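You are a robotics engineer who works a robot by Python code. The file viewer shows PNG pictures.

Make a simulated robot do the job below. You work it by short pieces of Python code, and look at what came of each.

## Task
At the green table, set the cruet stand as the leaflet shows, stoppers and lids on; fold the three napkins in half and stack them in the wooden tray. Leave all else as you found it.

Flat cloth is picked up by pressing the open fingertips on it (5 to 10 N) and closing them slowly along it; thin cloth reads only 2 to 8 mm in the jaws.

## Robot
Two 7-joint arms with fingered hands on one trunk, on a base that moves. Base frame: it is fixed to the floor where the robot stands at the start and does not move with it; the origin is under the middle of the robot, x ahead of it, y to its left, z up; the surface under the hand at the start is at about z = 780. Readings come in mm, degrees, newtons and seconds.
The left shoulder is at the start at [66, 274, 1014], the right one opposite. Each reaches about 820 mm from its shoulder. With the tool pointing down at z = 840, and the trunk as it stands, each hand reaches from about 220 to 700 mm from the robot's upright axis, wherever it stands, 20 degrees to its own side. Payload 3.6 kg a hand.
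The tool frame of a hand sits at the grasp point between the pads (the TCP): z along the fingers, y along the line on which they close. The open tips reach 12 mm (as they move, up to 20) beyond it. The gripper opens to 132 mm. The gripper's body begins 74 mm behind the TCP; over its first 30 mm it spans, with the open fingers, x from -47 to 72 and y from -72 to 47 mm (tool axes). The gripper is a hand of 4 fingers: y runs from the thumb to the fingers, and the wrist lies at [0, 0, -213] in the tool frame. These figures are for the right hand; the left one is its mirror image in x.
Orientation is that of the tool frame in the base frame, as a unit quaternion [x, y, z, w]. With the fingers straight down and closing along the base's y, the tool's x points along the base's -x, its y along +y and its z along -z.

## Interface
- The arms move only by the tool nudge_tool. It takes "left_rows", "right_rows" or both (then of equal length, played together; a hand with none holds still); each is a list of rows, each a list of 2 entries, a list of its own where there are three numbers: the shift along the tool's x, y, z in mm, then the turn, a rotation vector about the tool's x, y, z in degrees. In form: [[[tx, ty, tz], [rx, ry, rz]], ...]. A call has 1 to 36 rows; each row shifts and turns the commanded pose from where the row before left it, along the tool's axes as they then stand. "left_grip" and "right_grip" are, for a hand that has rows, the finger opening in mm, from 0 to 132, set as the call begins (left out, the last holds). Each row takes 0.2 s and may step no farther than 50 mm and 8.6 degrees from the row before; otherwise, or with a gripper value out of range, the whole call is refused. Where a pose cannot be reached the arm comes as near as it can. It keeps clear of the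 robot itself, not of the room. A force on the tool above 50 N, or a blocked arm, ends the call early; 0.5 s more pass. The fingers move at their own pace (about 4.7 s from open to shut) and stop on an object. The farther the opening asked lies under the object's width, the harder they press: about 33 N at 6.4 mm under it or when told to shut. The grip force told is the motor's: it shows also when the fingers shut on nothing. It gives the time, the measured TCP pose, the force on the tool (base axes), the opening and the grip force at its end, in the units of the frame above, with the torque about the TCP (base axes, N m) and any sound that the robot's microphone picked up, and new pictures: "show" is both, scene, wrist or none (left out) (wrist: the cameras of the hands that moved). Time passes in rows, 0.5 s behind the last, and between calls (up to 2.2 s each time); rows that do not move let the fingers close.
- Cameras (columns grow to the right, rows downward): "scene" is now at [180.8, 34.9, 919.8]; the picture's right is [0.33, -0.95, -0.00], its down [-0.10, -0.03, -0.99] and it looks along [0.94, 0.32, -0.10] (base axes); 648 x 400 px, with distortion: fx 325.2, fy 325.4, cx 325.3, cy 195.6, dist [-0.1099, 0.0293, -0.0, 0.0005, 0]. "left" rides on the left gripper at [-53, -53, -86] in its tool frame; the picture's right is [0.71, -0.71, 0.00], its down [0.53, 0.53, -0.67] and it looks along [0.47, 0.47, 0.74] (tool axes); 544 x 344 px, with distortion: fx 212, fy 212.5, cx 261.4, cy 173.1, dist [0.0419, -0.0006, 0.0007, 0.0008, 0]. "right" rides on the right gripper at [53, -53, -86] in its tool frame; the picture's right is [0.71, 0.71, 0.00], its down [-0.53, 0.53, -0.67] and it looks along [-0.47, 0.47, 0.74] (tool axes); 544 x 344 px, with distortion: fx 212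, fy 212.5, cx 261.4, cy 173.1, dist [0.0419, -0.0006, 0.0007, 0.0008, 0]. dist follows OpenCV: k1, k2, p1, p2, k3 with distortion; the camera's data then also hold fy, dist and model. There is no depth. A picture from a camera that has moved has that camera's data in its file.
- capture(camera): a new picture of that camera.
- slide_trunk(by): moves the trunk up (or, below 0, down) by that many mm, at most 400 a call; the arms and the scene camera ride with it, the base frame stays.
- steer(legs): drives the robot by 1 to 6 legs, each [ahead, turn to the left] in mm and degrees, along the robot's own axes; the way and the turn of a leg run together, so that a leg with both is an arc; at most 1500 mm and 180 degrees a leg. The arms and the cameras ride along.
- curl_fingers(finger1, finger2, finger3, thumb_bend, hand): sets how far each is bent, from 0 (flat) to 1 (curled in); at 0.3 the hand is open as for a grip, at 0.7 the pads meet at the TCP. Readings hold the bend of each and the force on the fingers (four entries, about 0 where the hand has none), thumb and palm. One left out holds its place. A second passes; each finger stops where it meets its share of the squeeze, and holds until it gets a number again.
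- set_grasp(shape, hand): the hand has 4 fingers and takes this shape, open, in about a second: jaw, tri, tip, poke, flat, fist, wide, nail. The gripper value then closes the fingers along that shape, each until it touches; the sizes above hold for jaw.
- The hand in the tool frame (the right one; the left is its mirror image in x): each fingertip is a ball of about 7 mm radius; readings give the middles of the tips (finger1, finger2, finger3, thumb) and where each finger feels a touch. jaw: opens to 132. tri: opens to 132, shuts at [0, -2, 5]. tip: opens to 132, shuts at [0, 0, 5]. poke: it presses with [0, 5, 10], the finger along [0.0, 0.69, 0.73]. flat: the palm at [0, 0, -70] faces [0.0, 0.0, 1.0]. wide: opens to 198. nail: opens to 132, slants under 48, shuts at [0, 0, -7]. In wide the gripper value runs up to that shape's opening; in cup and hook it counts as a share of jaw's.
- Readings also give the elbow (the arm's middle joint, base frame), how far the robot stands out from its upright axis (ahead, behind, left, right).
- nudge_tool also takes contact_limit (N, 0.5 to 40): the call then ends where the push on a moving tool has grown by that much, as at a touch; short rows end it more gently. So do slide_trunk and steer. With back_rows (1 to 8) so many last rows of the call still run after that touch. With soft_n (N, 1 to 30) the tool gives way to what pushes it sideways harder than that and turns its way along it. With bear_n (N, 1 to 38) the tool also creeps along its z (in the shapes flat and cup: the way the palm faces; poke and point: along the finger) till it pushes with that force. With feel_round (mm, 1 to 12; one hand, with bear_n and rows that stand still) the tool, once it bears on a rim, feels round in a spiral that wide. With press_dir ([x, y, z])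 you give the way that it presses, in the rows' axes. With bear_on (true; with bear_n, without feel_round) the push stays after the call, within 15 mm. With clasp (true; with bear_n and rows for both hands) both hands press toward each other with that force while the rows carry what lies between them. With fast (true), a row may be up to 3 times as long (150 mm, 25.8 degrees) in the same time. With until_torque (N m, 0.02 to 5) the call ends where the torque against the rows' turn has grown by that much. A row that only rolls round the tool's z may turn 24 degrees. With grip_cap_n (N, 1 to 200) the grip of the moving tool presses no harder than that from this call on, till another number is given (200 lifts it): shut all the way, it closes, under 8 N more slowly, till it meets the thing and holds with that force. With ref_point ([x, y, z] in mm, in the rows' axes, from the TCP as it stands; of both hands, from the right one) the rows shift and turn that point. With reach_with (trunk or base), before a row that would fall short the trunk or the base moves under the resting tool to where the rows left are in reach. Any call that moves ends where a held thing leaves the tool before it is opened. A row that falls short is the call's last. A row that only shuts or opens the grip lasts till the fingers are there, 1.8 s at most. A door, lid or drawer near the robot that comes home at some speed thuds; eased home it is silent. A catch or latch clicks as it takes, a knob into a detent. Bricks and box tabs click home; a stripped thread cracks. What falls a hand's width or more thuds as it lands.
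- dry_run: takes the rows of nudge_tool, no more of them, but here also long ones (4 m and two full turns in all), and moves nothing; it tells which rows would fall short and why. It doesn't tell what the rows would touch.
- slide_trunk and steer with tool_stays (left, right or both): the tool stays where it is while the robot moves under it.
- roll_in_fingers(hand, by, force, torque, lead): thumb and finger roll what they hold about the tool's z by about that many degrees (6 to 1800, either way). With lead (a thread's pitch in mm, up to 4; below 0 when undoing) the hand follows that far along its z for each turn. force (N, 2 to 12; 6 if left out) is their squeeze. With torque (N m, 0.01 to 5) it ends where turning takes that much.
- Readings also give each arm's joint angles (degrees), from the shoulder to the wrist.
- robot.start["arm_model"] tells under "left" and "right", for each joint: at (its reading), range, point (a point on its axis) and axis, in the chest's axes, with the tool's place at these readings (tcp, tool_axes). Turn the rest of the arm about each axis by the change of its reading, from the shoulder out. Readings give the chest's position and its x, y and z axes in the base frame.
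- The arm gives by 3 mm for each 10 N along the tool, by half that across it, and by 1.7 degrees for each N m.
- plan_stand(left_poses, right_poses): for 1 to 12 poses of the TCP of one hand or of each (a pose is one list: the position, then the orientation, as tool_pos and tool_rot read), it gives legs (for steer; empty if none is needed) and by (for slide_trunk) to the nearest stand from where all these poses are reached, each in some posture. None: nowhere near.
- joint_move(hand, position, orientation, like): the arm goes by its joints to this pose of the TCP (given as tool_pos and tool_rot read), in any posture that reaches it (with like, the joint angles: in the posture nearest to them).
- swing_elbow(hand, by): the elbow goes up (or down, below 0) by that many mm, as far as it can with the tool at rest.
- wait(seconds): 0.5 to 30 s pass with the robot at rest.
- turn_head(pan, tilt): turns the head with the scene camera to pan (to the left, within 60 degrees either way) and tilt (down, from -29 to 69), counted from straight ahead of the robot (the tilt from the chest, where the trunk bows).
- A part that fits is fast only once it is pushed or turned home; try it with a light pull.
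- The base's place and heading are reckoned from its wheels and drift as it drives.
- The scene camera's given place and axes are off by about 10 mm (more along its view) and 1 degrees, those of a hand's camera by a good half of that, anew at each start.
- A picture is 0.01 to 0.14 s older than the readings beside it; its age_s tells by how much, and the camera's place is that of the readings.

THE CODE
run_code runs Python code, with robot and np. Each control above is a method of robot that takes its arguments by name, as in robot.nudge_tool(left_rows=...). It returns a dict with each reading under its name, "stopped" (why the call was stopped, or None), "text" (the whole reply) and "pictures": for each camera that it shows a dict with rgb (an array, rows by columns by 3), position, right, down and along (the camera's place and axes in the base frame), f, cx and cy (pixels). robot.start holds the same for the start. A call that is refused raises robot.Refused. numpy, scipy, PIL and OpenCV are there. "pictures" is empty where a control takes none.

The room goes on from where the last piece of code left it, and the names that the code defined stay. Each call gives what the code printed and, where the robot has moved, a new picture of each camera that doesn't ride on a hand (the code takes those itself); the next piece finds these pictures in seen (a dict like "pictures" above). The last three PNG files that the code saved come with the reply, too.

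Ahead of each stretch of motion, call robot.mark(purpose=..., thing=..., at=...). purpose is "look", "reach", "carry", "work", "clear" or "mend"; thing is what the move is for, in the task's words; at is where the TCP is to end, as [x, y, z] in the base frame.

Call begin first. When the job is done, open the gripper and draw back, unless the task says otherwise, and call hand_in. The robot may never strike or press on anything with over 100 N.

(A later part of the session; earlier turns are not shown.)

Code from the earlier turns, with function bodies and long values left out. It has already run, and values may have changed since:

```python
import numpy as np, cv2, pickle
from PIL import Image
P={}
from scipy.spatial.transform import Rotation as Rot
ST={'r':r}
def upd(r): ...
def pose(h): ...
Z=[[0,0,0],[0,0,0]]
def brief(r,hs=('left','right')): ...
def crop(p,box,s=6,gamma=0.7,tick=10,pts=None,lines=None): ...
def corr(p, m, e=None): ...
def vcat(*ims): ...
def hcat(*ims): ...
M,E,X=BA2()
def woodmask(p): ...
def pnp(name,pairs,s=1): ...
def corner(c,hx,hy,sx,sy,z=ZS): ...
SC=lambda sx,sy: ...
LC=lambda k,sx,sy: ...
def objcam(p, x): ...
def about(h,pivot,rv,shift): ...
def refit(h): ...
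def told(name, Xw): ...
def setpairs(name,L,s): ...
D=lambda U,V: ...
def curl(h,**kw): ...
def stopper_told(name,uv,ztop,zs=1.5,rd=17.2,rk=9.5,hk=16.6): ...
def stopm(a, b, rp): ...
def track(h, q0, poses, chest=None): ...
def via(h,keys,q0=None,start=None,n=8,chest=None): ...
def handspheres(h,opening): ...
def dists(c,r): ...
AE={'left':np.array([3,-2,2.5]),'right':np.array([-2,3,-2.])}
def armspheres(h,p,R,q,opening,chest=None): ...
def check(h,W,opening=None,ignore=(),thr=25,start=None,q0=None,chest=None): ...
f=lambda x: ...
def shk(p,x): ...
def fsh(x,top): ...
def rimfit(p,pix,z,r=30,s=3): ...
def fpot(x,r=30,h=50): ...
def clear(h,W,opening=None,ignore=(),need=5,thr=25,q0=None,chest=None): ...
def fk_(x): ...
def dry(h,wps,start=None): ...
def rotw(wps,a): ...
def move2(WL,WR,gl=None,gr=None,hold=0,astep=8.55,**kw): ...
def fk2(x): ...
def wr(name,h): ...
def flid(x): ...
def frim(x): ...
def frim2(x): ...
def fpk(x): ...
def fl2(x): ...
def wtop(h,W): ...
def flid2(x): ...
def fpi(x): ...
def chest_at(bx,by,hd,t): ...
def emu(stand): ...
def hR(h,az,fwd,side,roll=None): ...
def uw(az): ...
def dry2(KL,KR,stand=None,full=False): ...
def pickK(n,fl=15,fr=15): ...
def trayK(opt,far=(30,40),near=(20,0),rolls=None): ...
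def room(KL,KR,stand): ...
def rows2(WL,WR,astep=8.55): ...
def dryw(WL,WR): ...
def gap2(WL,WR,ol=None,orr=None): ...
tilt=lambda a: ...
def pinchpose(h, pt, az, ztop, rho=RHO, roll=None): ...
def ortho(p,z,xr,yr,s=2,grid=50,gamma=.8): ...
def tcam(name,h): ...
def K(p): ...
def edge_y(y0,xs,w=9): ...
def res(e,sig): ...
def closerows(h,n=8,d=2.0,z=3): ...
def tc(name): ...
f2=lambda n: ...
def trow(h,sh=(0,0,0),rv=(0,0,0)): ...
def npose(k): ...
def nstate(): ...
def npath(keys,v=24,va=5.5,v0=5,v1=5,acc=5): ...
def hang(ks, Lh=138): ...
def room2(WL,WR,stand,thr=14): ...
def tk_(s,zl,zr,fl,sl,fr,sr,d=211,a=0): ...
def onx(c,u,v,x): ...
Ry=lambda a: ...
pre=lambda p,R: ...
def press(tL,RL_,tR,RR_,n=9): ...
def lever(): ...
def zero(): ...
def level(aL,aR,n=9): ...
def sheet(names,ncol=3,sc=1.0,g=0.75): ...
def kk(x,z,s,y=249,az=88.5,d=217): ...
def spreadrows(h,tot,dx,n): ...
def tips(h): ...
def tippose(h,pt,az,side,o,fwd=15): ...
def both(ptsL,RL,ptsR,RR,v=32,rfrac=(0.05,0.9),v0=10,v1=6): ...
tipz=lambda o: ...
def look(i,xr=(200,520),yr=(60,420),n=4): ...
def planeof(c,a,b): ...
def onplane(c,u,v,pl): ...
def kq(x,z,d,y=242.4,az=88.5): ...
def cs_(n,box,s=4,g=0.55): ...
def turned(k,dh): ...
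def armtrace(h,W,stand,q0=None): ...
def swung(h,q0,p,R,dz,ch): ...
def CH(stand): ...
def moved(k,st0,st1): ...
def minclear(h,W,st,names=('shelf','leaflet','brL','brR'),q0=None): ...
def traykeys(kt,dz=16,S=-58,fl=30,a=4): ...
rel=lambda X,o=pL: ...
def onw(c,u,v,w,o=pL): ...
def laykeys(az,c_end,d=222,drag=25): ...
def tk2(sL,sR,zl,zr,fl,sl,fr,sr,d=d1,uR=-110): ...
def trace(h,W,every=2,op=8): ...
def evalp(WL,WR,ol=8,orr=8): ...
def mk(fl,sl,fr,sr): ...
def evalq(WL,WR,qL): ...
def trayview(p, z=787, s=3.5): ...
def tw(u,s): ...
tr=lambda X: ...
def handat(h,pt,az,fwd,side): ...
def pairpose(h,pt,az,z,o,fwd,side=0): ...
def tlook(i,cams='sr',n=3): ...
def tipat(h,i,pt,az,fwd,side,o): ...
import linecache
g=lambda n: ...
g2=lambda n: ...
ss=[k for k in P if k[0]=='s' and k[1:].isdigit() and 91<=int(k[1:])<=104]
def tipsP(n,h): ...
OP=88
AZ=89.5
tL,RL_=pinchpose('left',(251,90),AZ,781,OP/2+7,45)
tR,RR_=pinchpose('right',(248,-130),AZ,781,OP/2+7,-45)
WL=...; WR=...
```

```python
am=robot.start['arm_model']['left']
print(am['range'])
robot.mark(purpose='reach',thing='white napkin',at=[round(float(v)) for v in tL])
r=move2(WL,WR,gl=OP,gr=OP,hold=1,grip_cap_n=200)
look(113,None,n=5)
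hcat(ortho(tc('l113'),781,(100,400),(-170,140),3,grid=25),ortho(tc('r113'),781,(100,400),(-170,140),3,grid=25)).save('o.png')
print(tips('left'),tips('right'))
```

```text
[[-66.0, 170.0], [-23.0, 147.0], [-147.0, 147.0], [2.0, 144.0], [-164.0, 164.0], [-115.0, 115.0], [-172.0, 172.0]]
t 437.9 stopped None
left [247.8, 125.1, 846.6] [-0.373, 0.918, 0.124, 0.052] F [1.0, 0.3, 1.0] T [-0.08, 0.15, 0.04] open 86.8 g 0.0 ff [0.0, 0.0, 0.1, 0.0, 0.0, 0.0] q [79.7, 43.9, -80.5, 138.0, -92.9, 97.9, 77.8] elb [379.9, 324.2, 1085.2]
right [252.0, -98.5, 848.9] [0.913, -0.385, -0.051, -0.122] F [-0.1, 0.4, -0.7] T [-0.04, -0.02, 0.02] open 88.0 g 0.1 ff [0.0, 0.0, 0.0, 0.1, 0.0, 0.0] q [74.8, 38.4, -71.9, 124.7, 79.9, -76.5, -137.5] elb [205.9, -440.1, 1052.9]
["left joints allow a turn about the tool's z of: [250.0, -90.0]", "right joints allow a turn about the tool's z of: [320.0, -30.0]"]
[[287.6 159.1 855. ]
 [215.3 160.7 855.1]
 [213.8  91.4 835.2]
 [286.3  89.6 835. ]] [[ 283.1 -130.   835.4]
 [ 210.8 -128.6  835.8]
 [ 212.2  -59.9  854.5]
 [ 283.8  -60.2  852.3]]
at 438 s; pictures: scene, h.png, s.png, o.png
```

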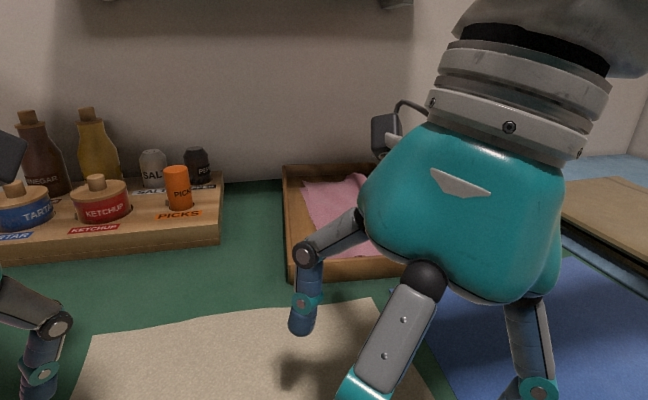

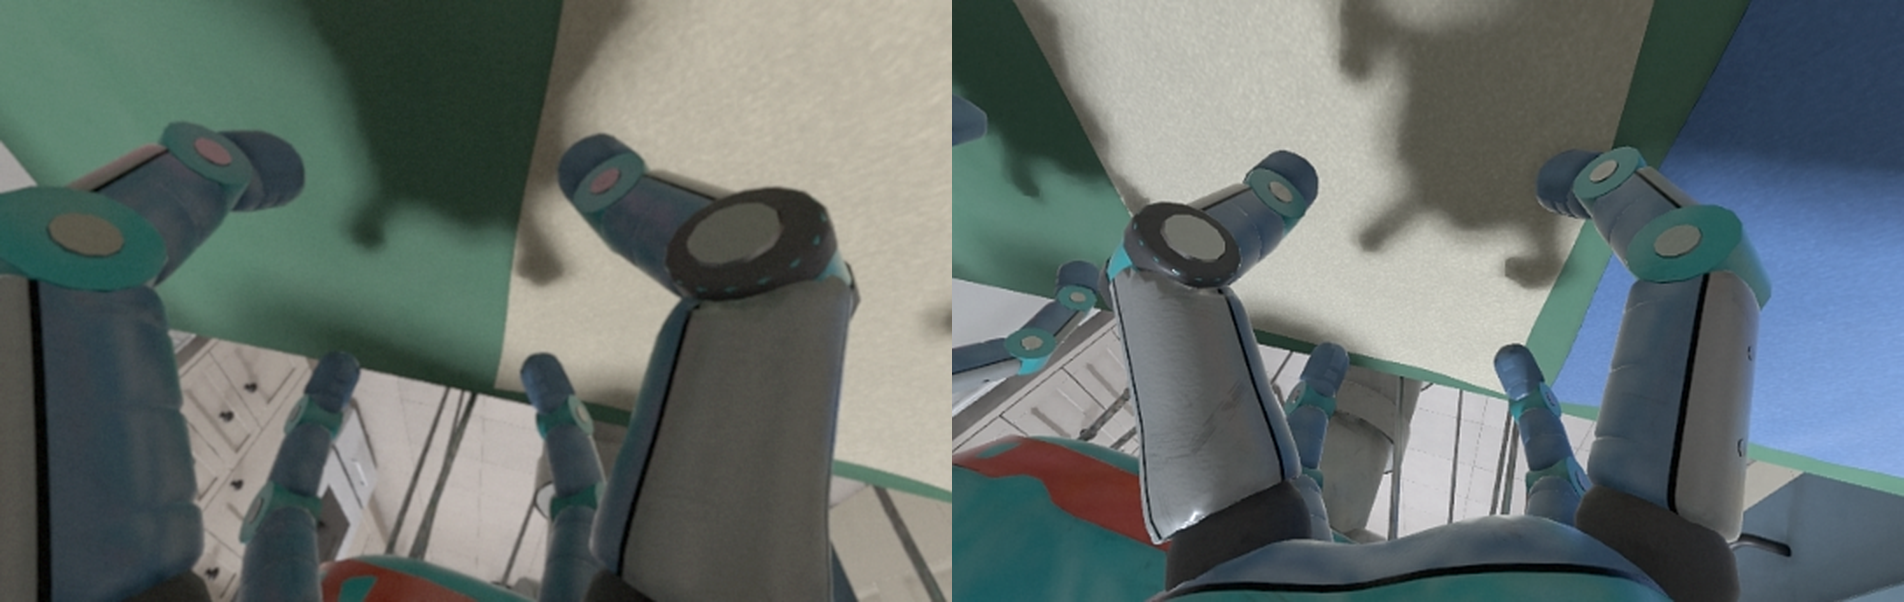

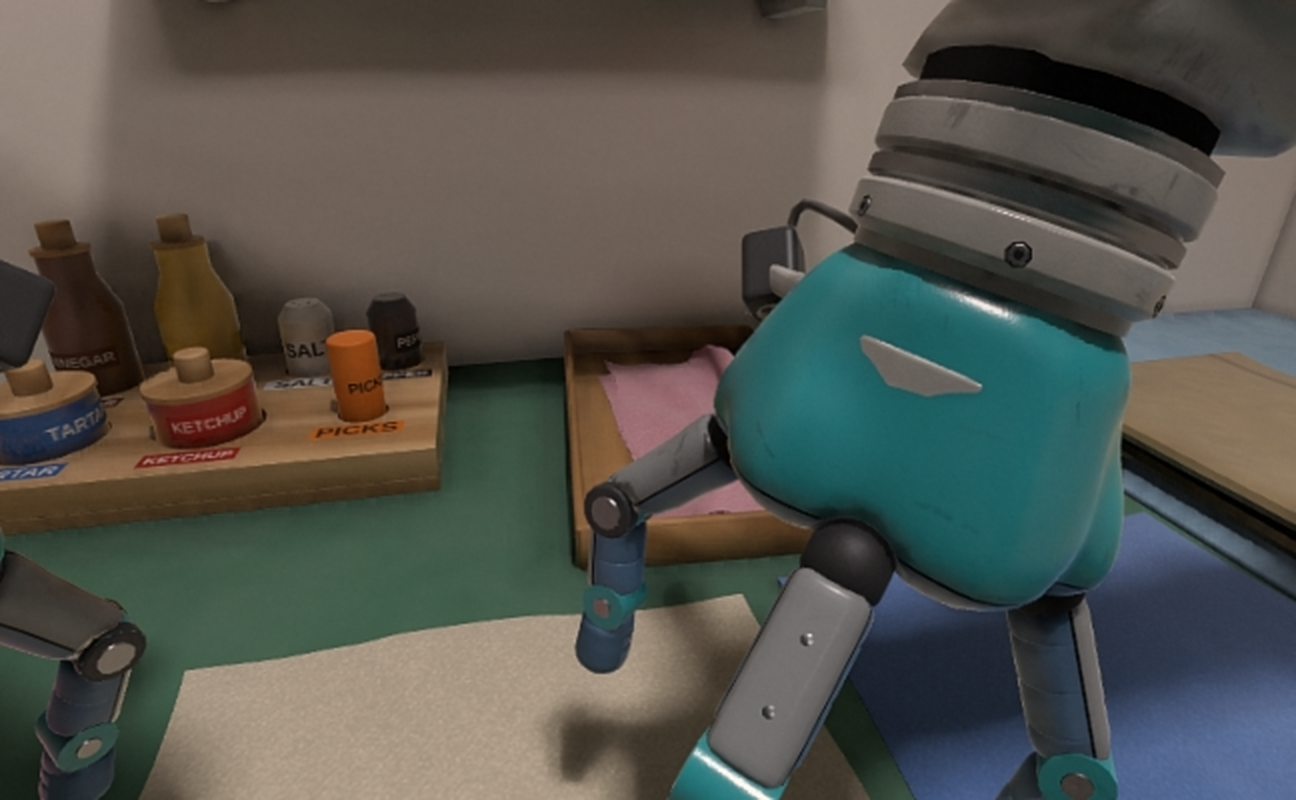

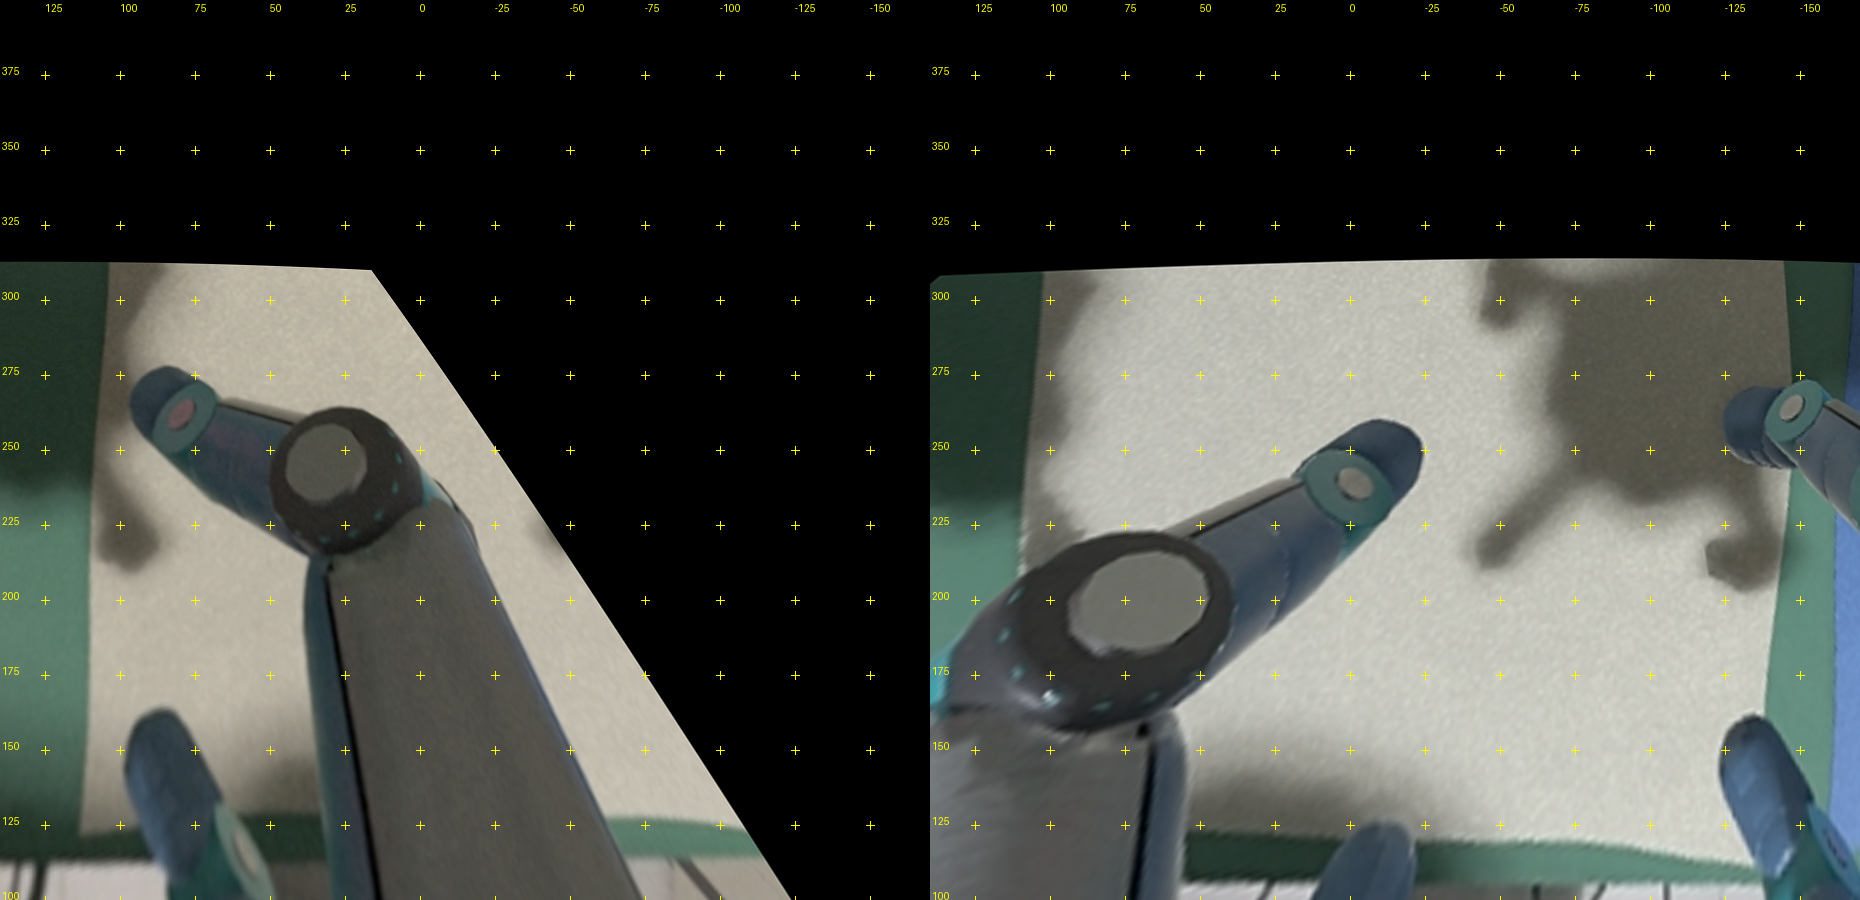

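```python
AZ=88
tL,RL_=pinchpose('left',(249.5,93.5),AZ,781,OP/2+7,45);tR,RR_=pinchpose('right',(242,-131),AZ,781,OP/2+7,-45)
RL_=Rot.from_rotvec(np.radians(0.4)*uw(AZ)[0])*RL_
F0=zero()
pl,pr=pose('left')[0],pose('right')[0]
mk=lambda p,t,R:[(t+(p-t)*[f,f,0]+[0,0,z],R) for f,z in((.55,36),(.15,22),(0,10),(0,4))]
WL,WR=mk(pl,tL,RL_),mk(pr,tR,RR_);assert dryw(WL,WR)
robot.mark(purpose='reach',thing='white napkin',at=[round(float(v)) for v in tL])
r=move2(WL,WR)
r=upd(robot.nudge_tool(left_rows=[Z]*6,right_rows=[Z]*6,bear_n=8));brief(r);lv=lever()
look(114,None,n=4);print(tips('left'),tips('right'));print(F0)
hcat(ortho(tc('l114'),781,(100,330),(20,140),4,grid=25),ortho(tc('r114'),781,(100,330),(-170,-50),4,grid=25)).save('o.png')
```

```text
4 rows: every row is in reach
t 439.1 stopped None
left [246.9, 127.4, 803.7] [-0.365, 0.922, 0.12, 0.049] F [0.5, 0.5, 0.6] T [-0.1, 0.08, 0.02] open 86.8 g 0.1 ff [0.1, 0.0, 0.0, 0.1, 0.0, 0.0] q [74.8, 42.8, -85.4, 136.1, -101.5, 95.9, 75.6] elb [375.0, 326.8, 1055.0]
right [248.5, -100.0, 806.2] [0.911, -0.393, -0.046, -0.119] F [0.3, 0.6, -0.4] T [-0.09, 0.04, 0.04] open 88.0 g 0.1 ff [0.0, 0.1, 0.1, 0.0, 0.1, 0.1] q [70.9, 37.2, -76.4, 123.6, 72.9, -74.3, -136.8] elb [200.9, -438.9, 1028.1]
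["left joints allow a turn about the tool's z of: [250.0, -100.0]", "right joints allow a turn about the tool's z of: [330.0, -40.0]"]
t 440.7 stopped None
left [246.8, 128.6, 799.9] [-0.364, 0.923, 0.115, 0.045] F [1.0, 0.1, 9.1] T [-0.34, 0.32, 0.07] open 88.0 g 0.0 ff [0.1, 0.1, 2.2, 0.0, 0.1, 0.0] q [74.1, 43.5, -85.6, 136.3, -102.6, 95.0, 74.8] elb [374.2, 333.0, 1052.9]
right [248.5, -99.4, 803.4] [0.911, -0.393, -0.044, -0.115] F [0.2, -2.0, 8.5] T [-0.36, 0.15, 0.06] open 88.3 g 0.1 ff [0.6, 0.5, 0.1, 0.0, 0.0, 0.0] q [71.0, 36.6, -76.8, 123.1, 72.6, -74.6, -136.6] elb [202.0, -437.0, 1027.1]
["left joints allow a turn about the tool's z of: [250.0, -100.0]", "right joints allow a turn about the tool's z of: [330.0, -40.0]"]
load off the middle toward the far tip, mm (left,right): [-19.9 -17.8]
[[287.3 162.  807.2]
 [215.1 165.  807.9]
 [212.   95.3 789.6]
 [284.5  92.1 788.7]] [[ 279.1 -131.7  790.7]
 [ 206.8 -129.2  790.7]
 [ 209.4  -60.1  808.2]
 [ 280.9  -61.7  806.3]]
{'left': (array([1. , 0.3, 1. ]), array([-0.08,  0.15,  0.04])), 'right': (array([-0.1,  0.4, -0.7]), array([-0.04, -0.02,  0.02]))}
at 441 s; pictures: scene, h.png, s.png, o.png
```

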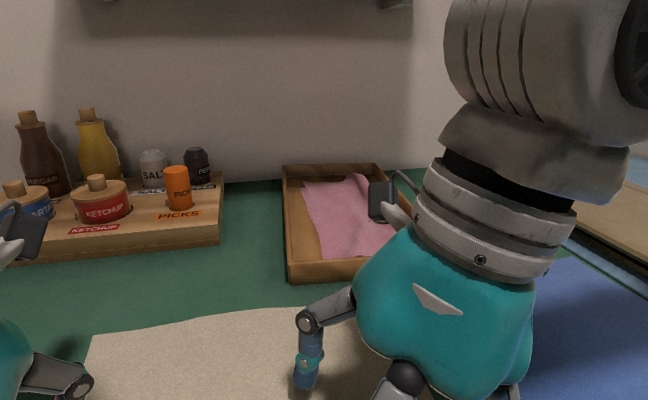

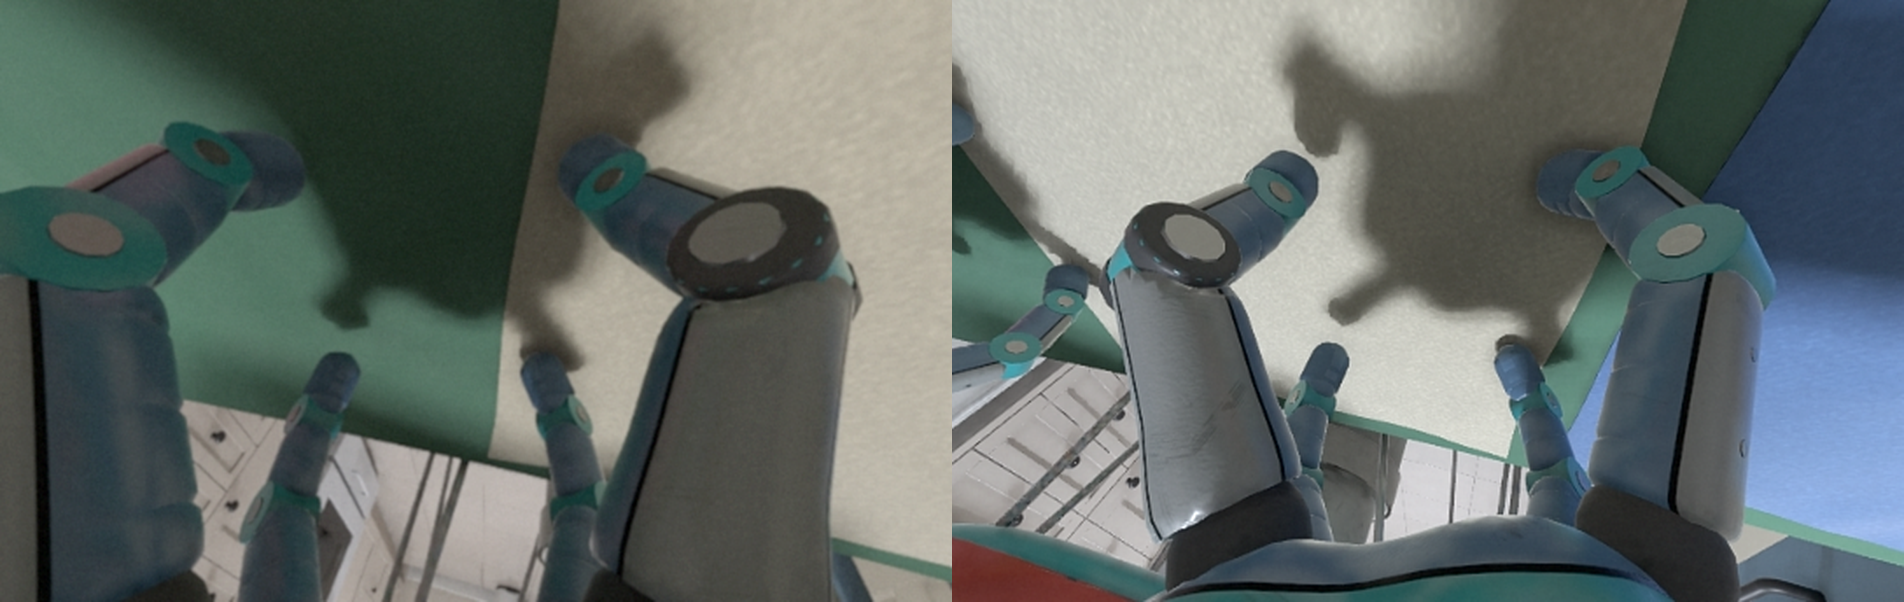

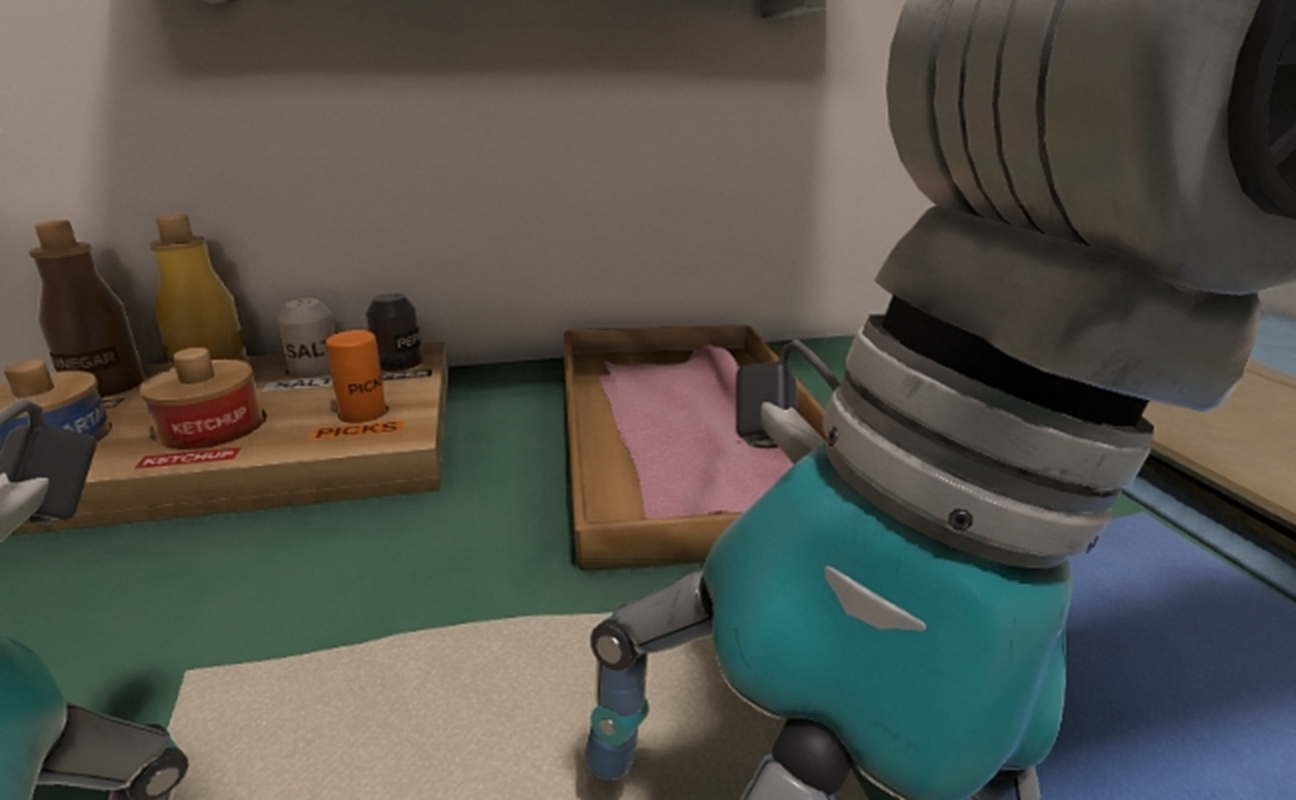

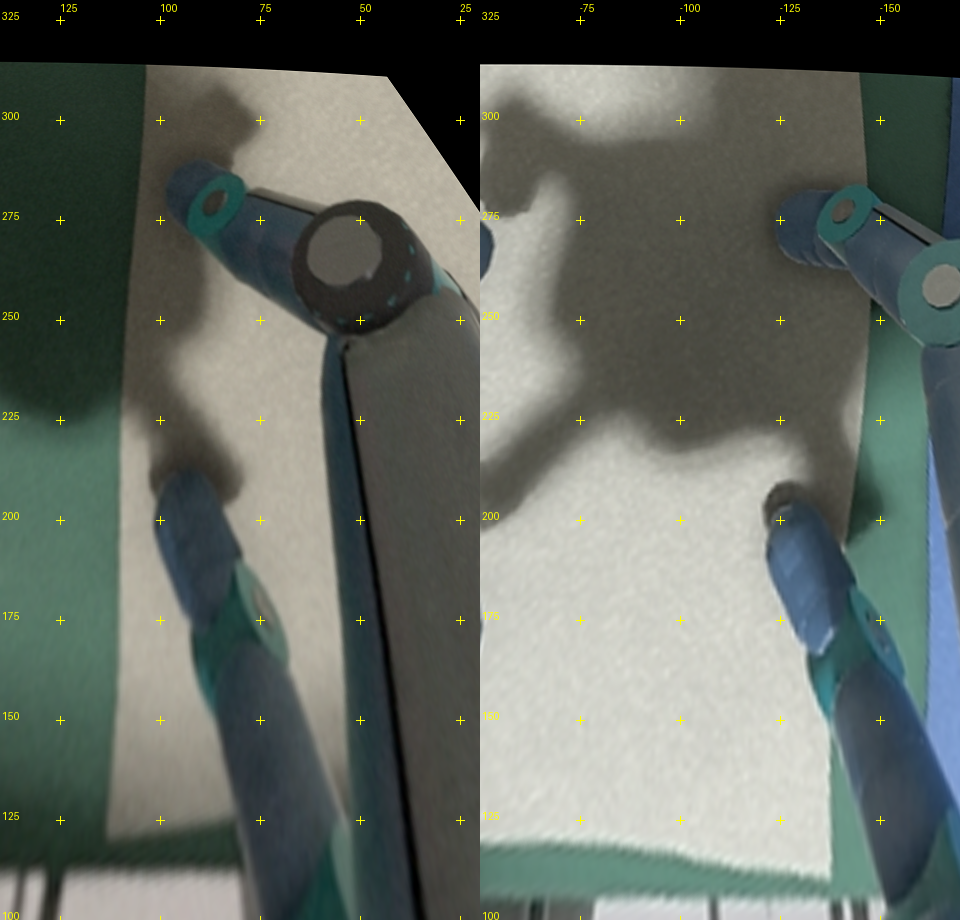

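```python
robot.mark(purpose='work',thing='white napkin',at=[247,109,794])
lv=level(0.8,0.7,8)
if max(abs(np.array(lv)))<11:
    r=upd(robot.nudge_tool(left_rows=closerows('left',10,2.0,1),right_rows=closerows('right',10,2.0,1),left_grip=34,right_grip=34,bear_n=8));brief(r);lever()
look(115,None,n=4);print(tips('left'),tips('right'))
hcat(ortho(tc('l115'),781,(100,330),(20,140),4,grid=25),ortho(tc('r115'),783.5,(100,330),(-170,-50),4,grid=25),ortho(corr(P['s115'],M['scene'],E['s53']),781,(250,400),(-170,130),3,grid=25)).save('o.png')
```

```text
t 441.7 stopped None
left [247.1, 128.6, 800.1] [-0.364, 0.923, 0.117, 0.041] F [1.2, -0.9, 7.0] T [-0.29, 0.26, 0.03] open 88.3 g 0.2 ff [0.0, 0.0, 1.2, 0.1, 0.0, 0.0] q [74.0, 43.7, -85.4, 136.0, -102.1, 94.8, 74.3] elb [374.0, 333.9, 1053.1]
right [248.6, -99.4, 803.8] [0.911, -0.394, -0.05, -0.114] F [0.0, -0.3, 7.9] T [-0.37, -0.11, 0.0] open 88.6 g 0.1 ff [1.0, 0.1, 0.1, 0.1, 0.0, 0.0] q [70.9, 36.7, -76.6, 122.7, 73.4, -74.3, -137.1] elb [202.0, -437.0, 1027.1]
["left joints allow a turn about the tool's z of: [250.0, -100.0]", "right joints allow a turn about the tool's z of: [330.0, -40.0]"]
load off the middle toward the far tip, mm (left,right): [-17.7  11.6]
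[[287.6 162.1 807.1]
 [215.4 164.9 808.5]
 [212.3  95.3 790.1]
 [284.7  92.1 788.6]] [[ 279.  -131.7  790.6]
 [ 207.  -129.5  790.1]
 [ 209.5  -60.1  809.1]
 [ 281.   -61.7  806.4]]
at 442 s; pictures: scene, h.png, s.png, o.png
```

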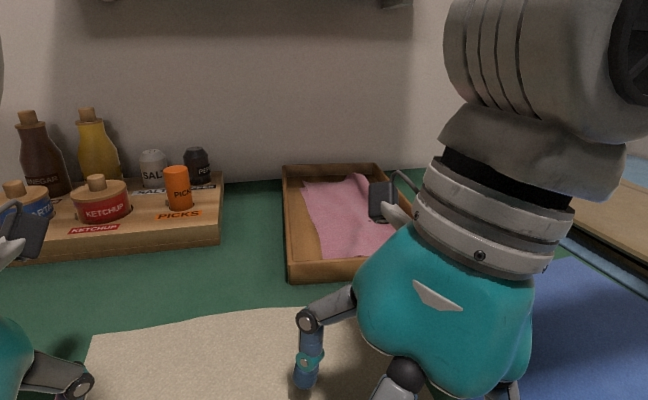

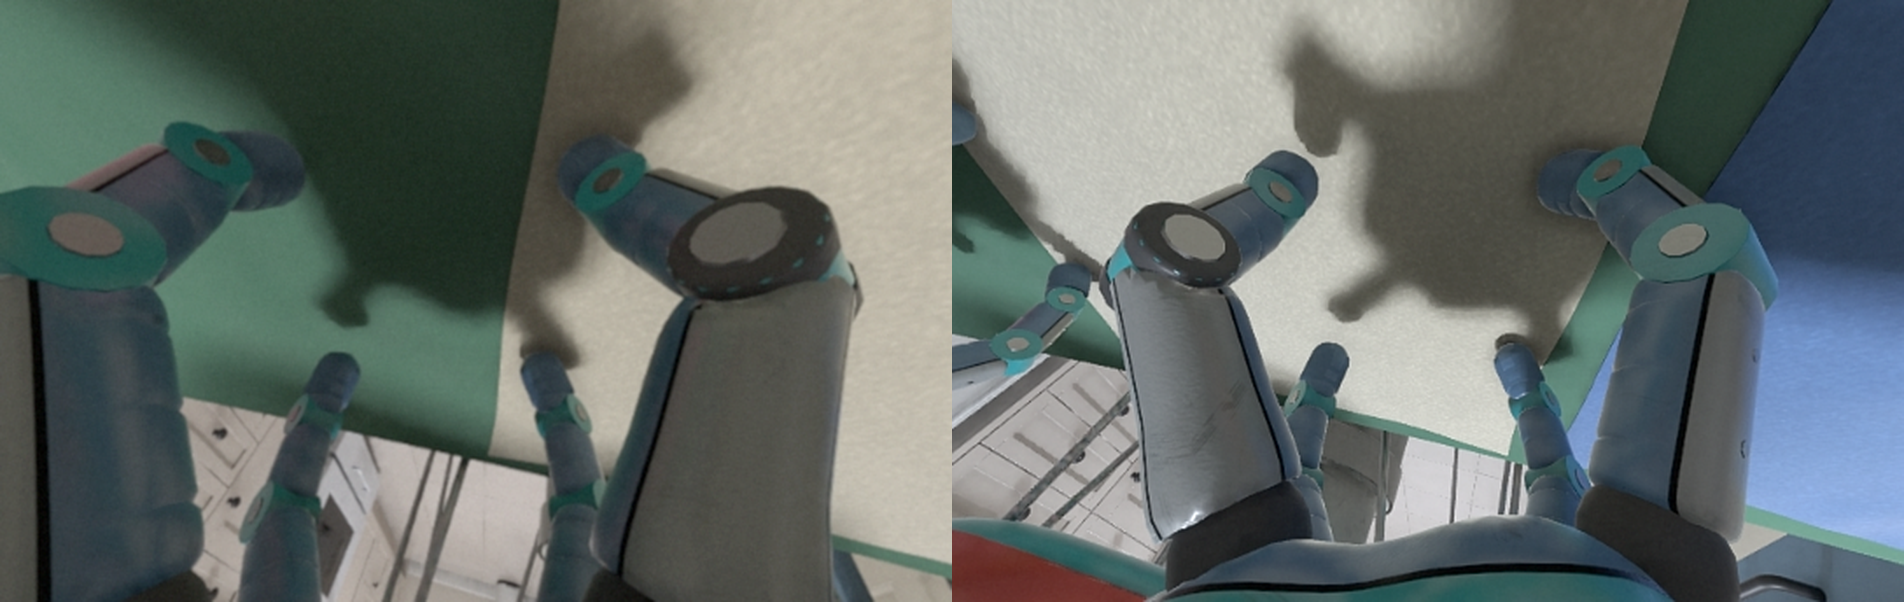

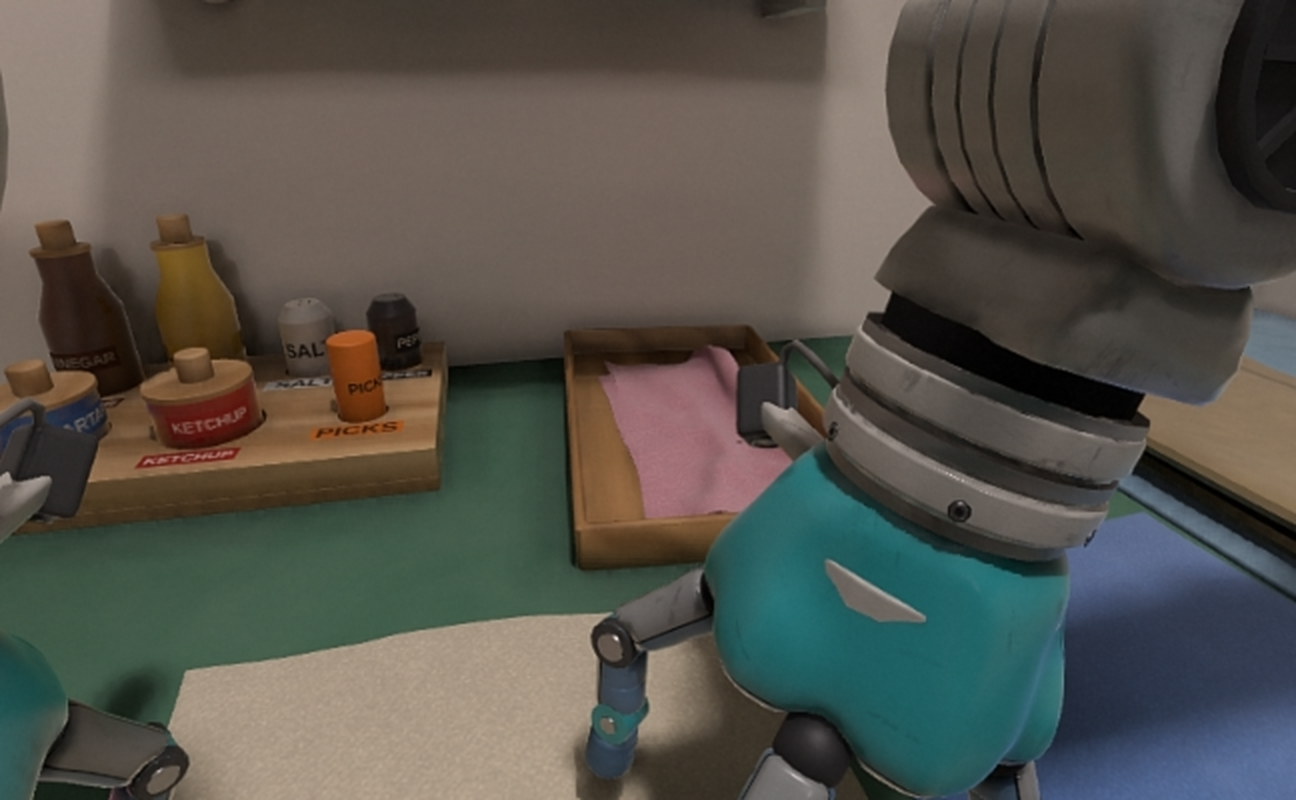

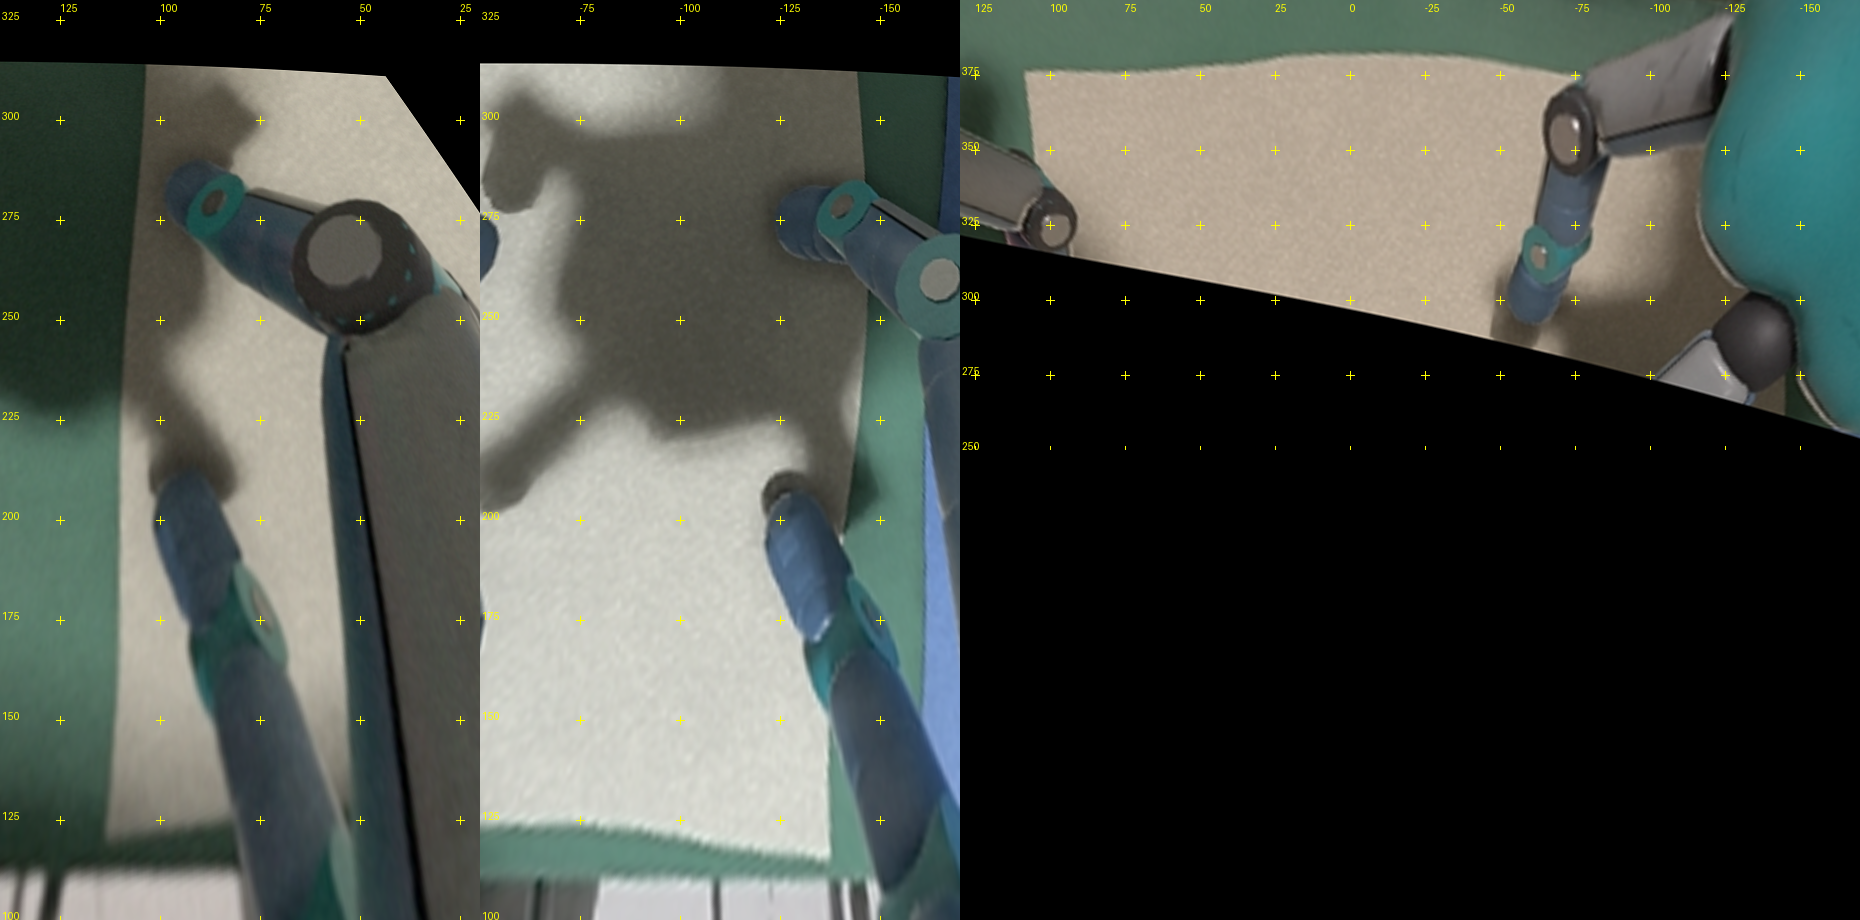

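```python
F0={'left':(np.array([.75,.4,.8]),np.array([-.09,.115,.03])),'right':(np.array([.1,.5,-.55]),np.array([-.065,.01,.03]))}
lv=level(0.8,-0.33,8.5);print([k for k in ST['r'] if 'mean' in k],tips('left'))
if max(abs(np.array(lv)))<12:
    r=upd(robot.nudge_tool(left_rows=closerows('left',10,2.0,1),right_rows=closerows('right',10,2.0,1),left_grip=34,right_grip=34,bear_n=8.5));brief(r);lever()
look(115,None,n=4);print(tips('left'),tips('right'))
hcat(ortho(tc('l115'),781,(100,330),(20,140),4,grid=25),ortho(tc('r115'),783.5,(100,330),(-170,-50),4,grid=25),ortho(corr(P['s115'],M['scene'],E['s53']),781,(250,400),(-170,130),3,grid=25)).save('o.png')
```

```text
t 442.7 stopped None
left [247.7, 128.2, 800.3] [-0.364, 0.923, 0.12, 0.038] F [0.7, -0.9, 8.5] T [-0.34, -0.14, 0.0] open 88.6 g 0.0 ff [0.0, 0.1, 0.1, 0.1, 1.9, 0.0] q [74.0, 43.8, -85.2, 135.6, -101.6, 94.7, 73.6] elb [374.1, 333.9, 1054.1]
right [248.6, -99.3, 803.7] [0.91, -0.395, -0.046, -0.116] F [-1.2, -1.8, 8.3] T [-0.47, -0.16, -0.05] open 88.5 g 0.0 ff [1.6, 0.1, 0.2, 0.1, 0.0, 0.0] q [70.9, 36.7, -76.7, 122.9, 72.8, -74.4, -136.7] elb [202.0, -437.0, 1027.1]
["left joints allow a turn about the tool's z of: [250.0, -100.0]", "right joints allow a turn about the tool's z of: [330.0, -40.0]"]
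load off the middle toward the far tip, mm (left,right): [34.2 22.7]
['left_mean force', 'right_mean force'] [[288.2 161.7 807.2]
 [216.  164.5 809.1]
 [213.3  94.9 789.8]
 [285.   93.1 789. ]]
[[288.2 161.7 807.2]
 [216.  164.5 809.1]
 [213.3  94.9 789.8]
 [285.   93.1 789. ]] [[ 279.  -131.7  790.8]
 [ 206.  -129.5  790.7]
 [ 209.6  -59.9  808.7]
 [ 281.1  -61.7  806.6]]
at 443 s; pictures: scene, h.png, s.png, o.png
```

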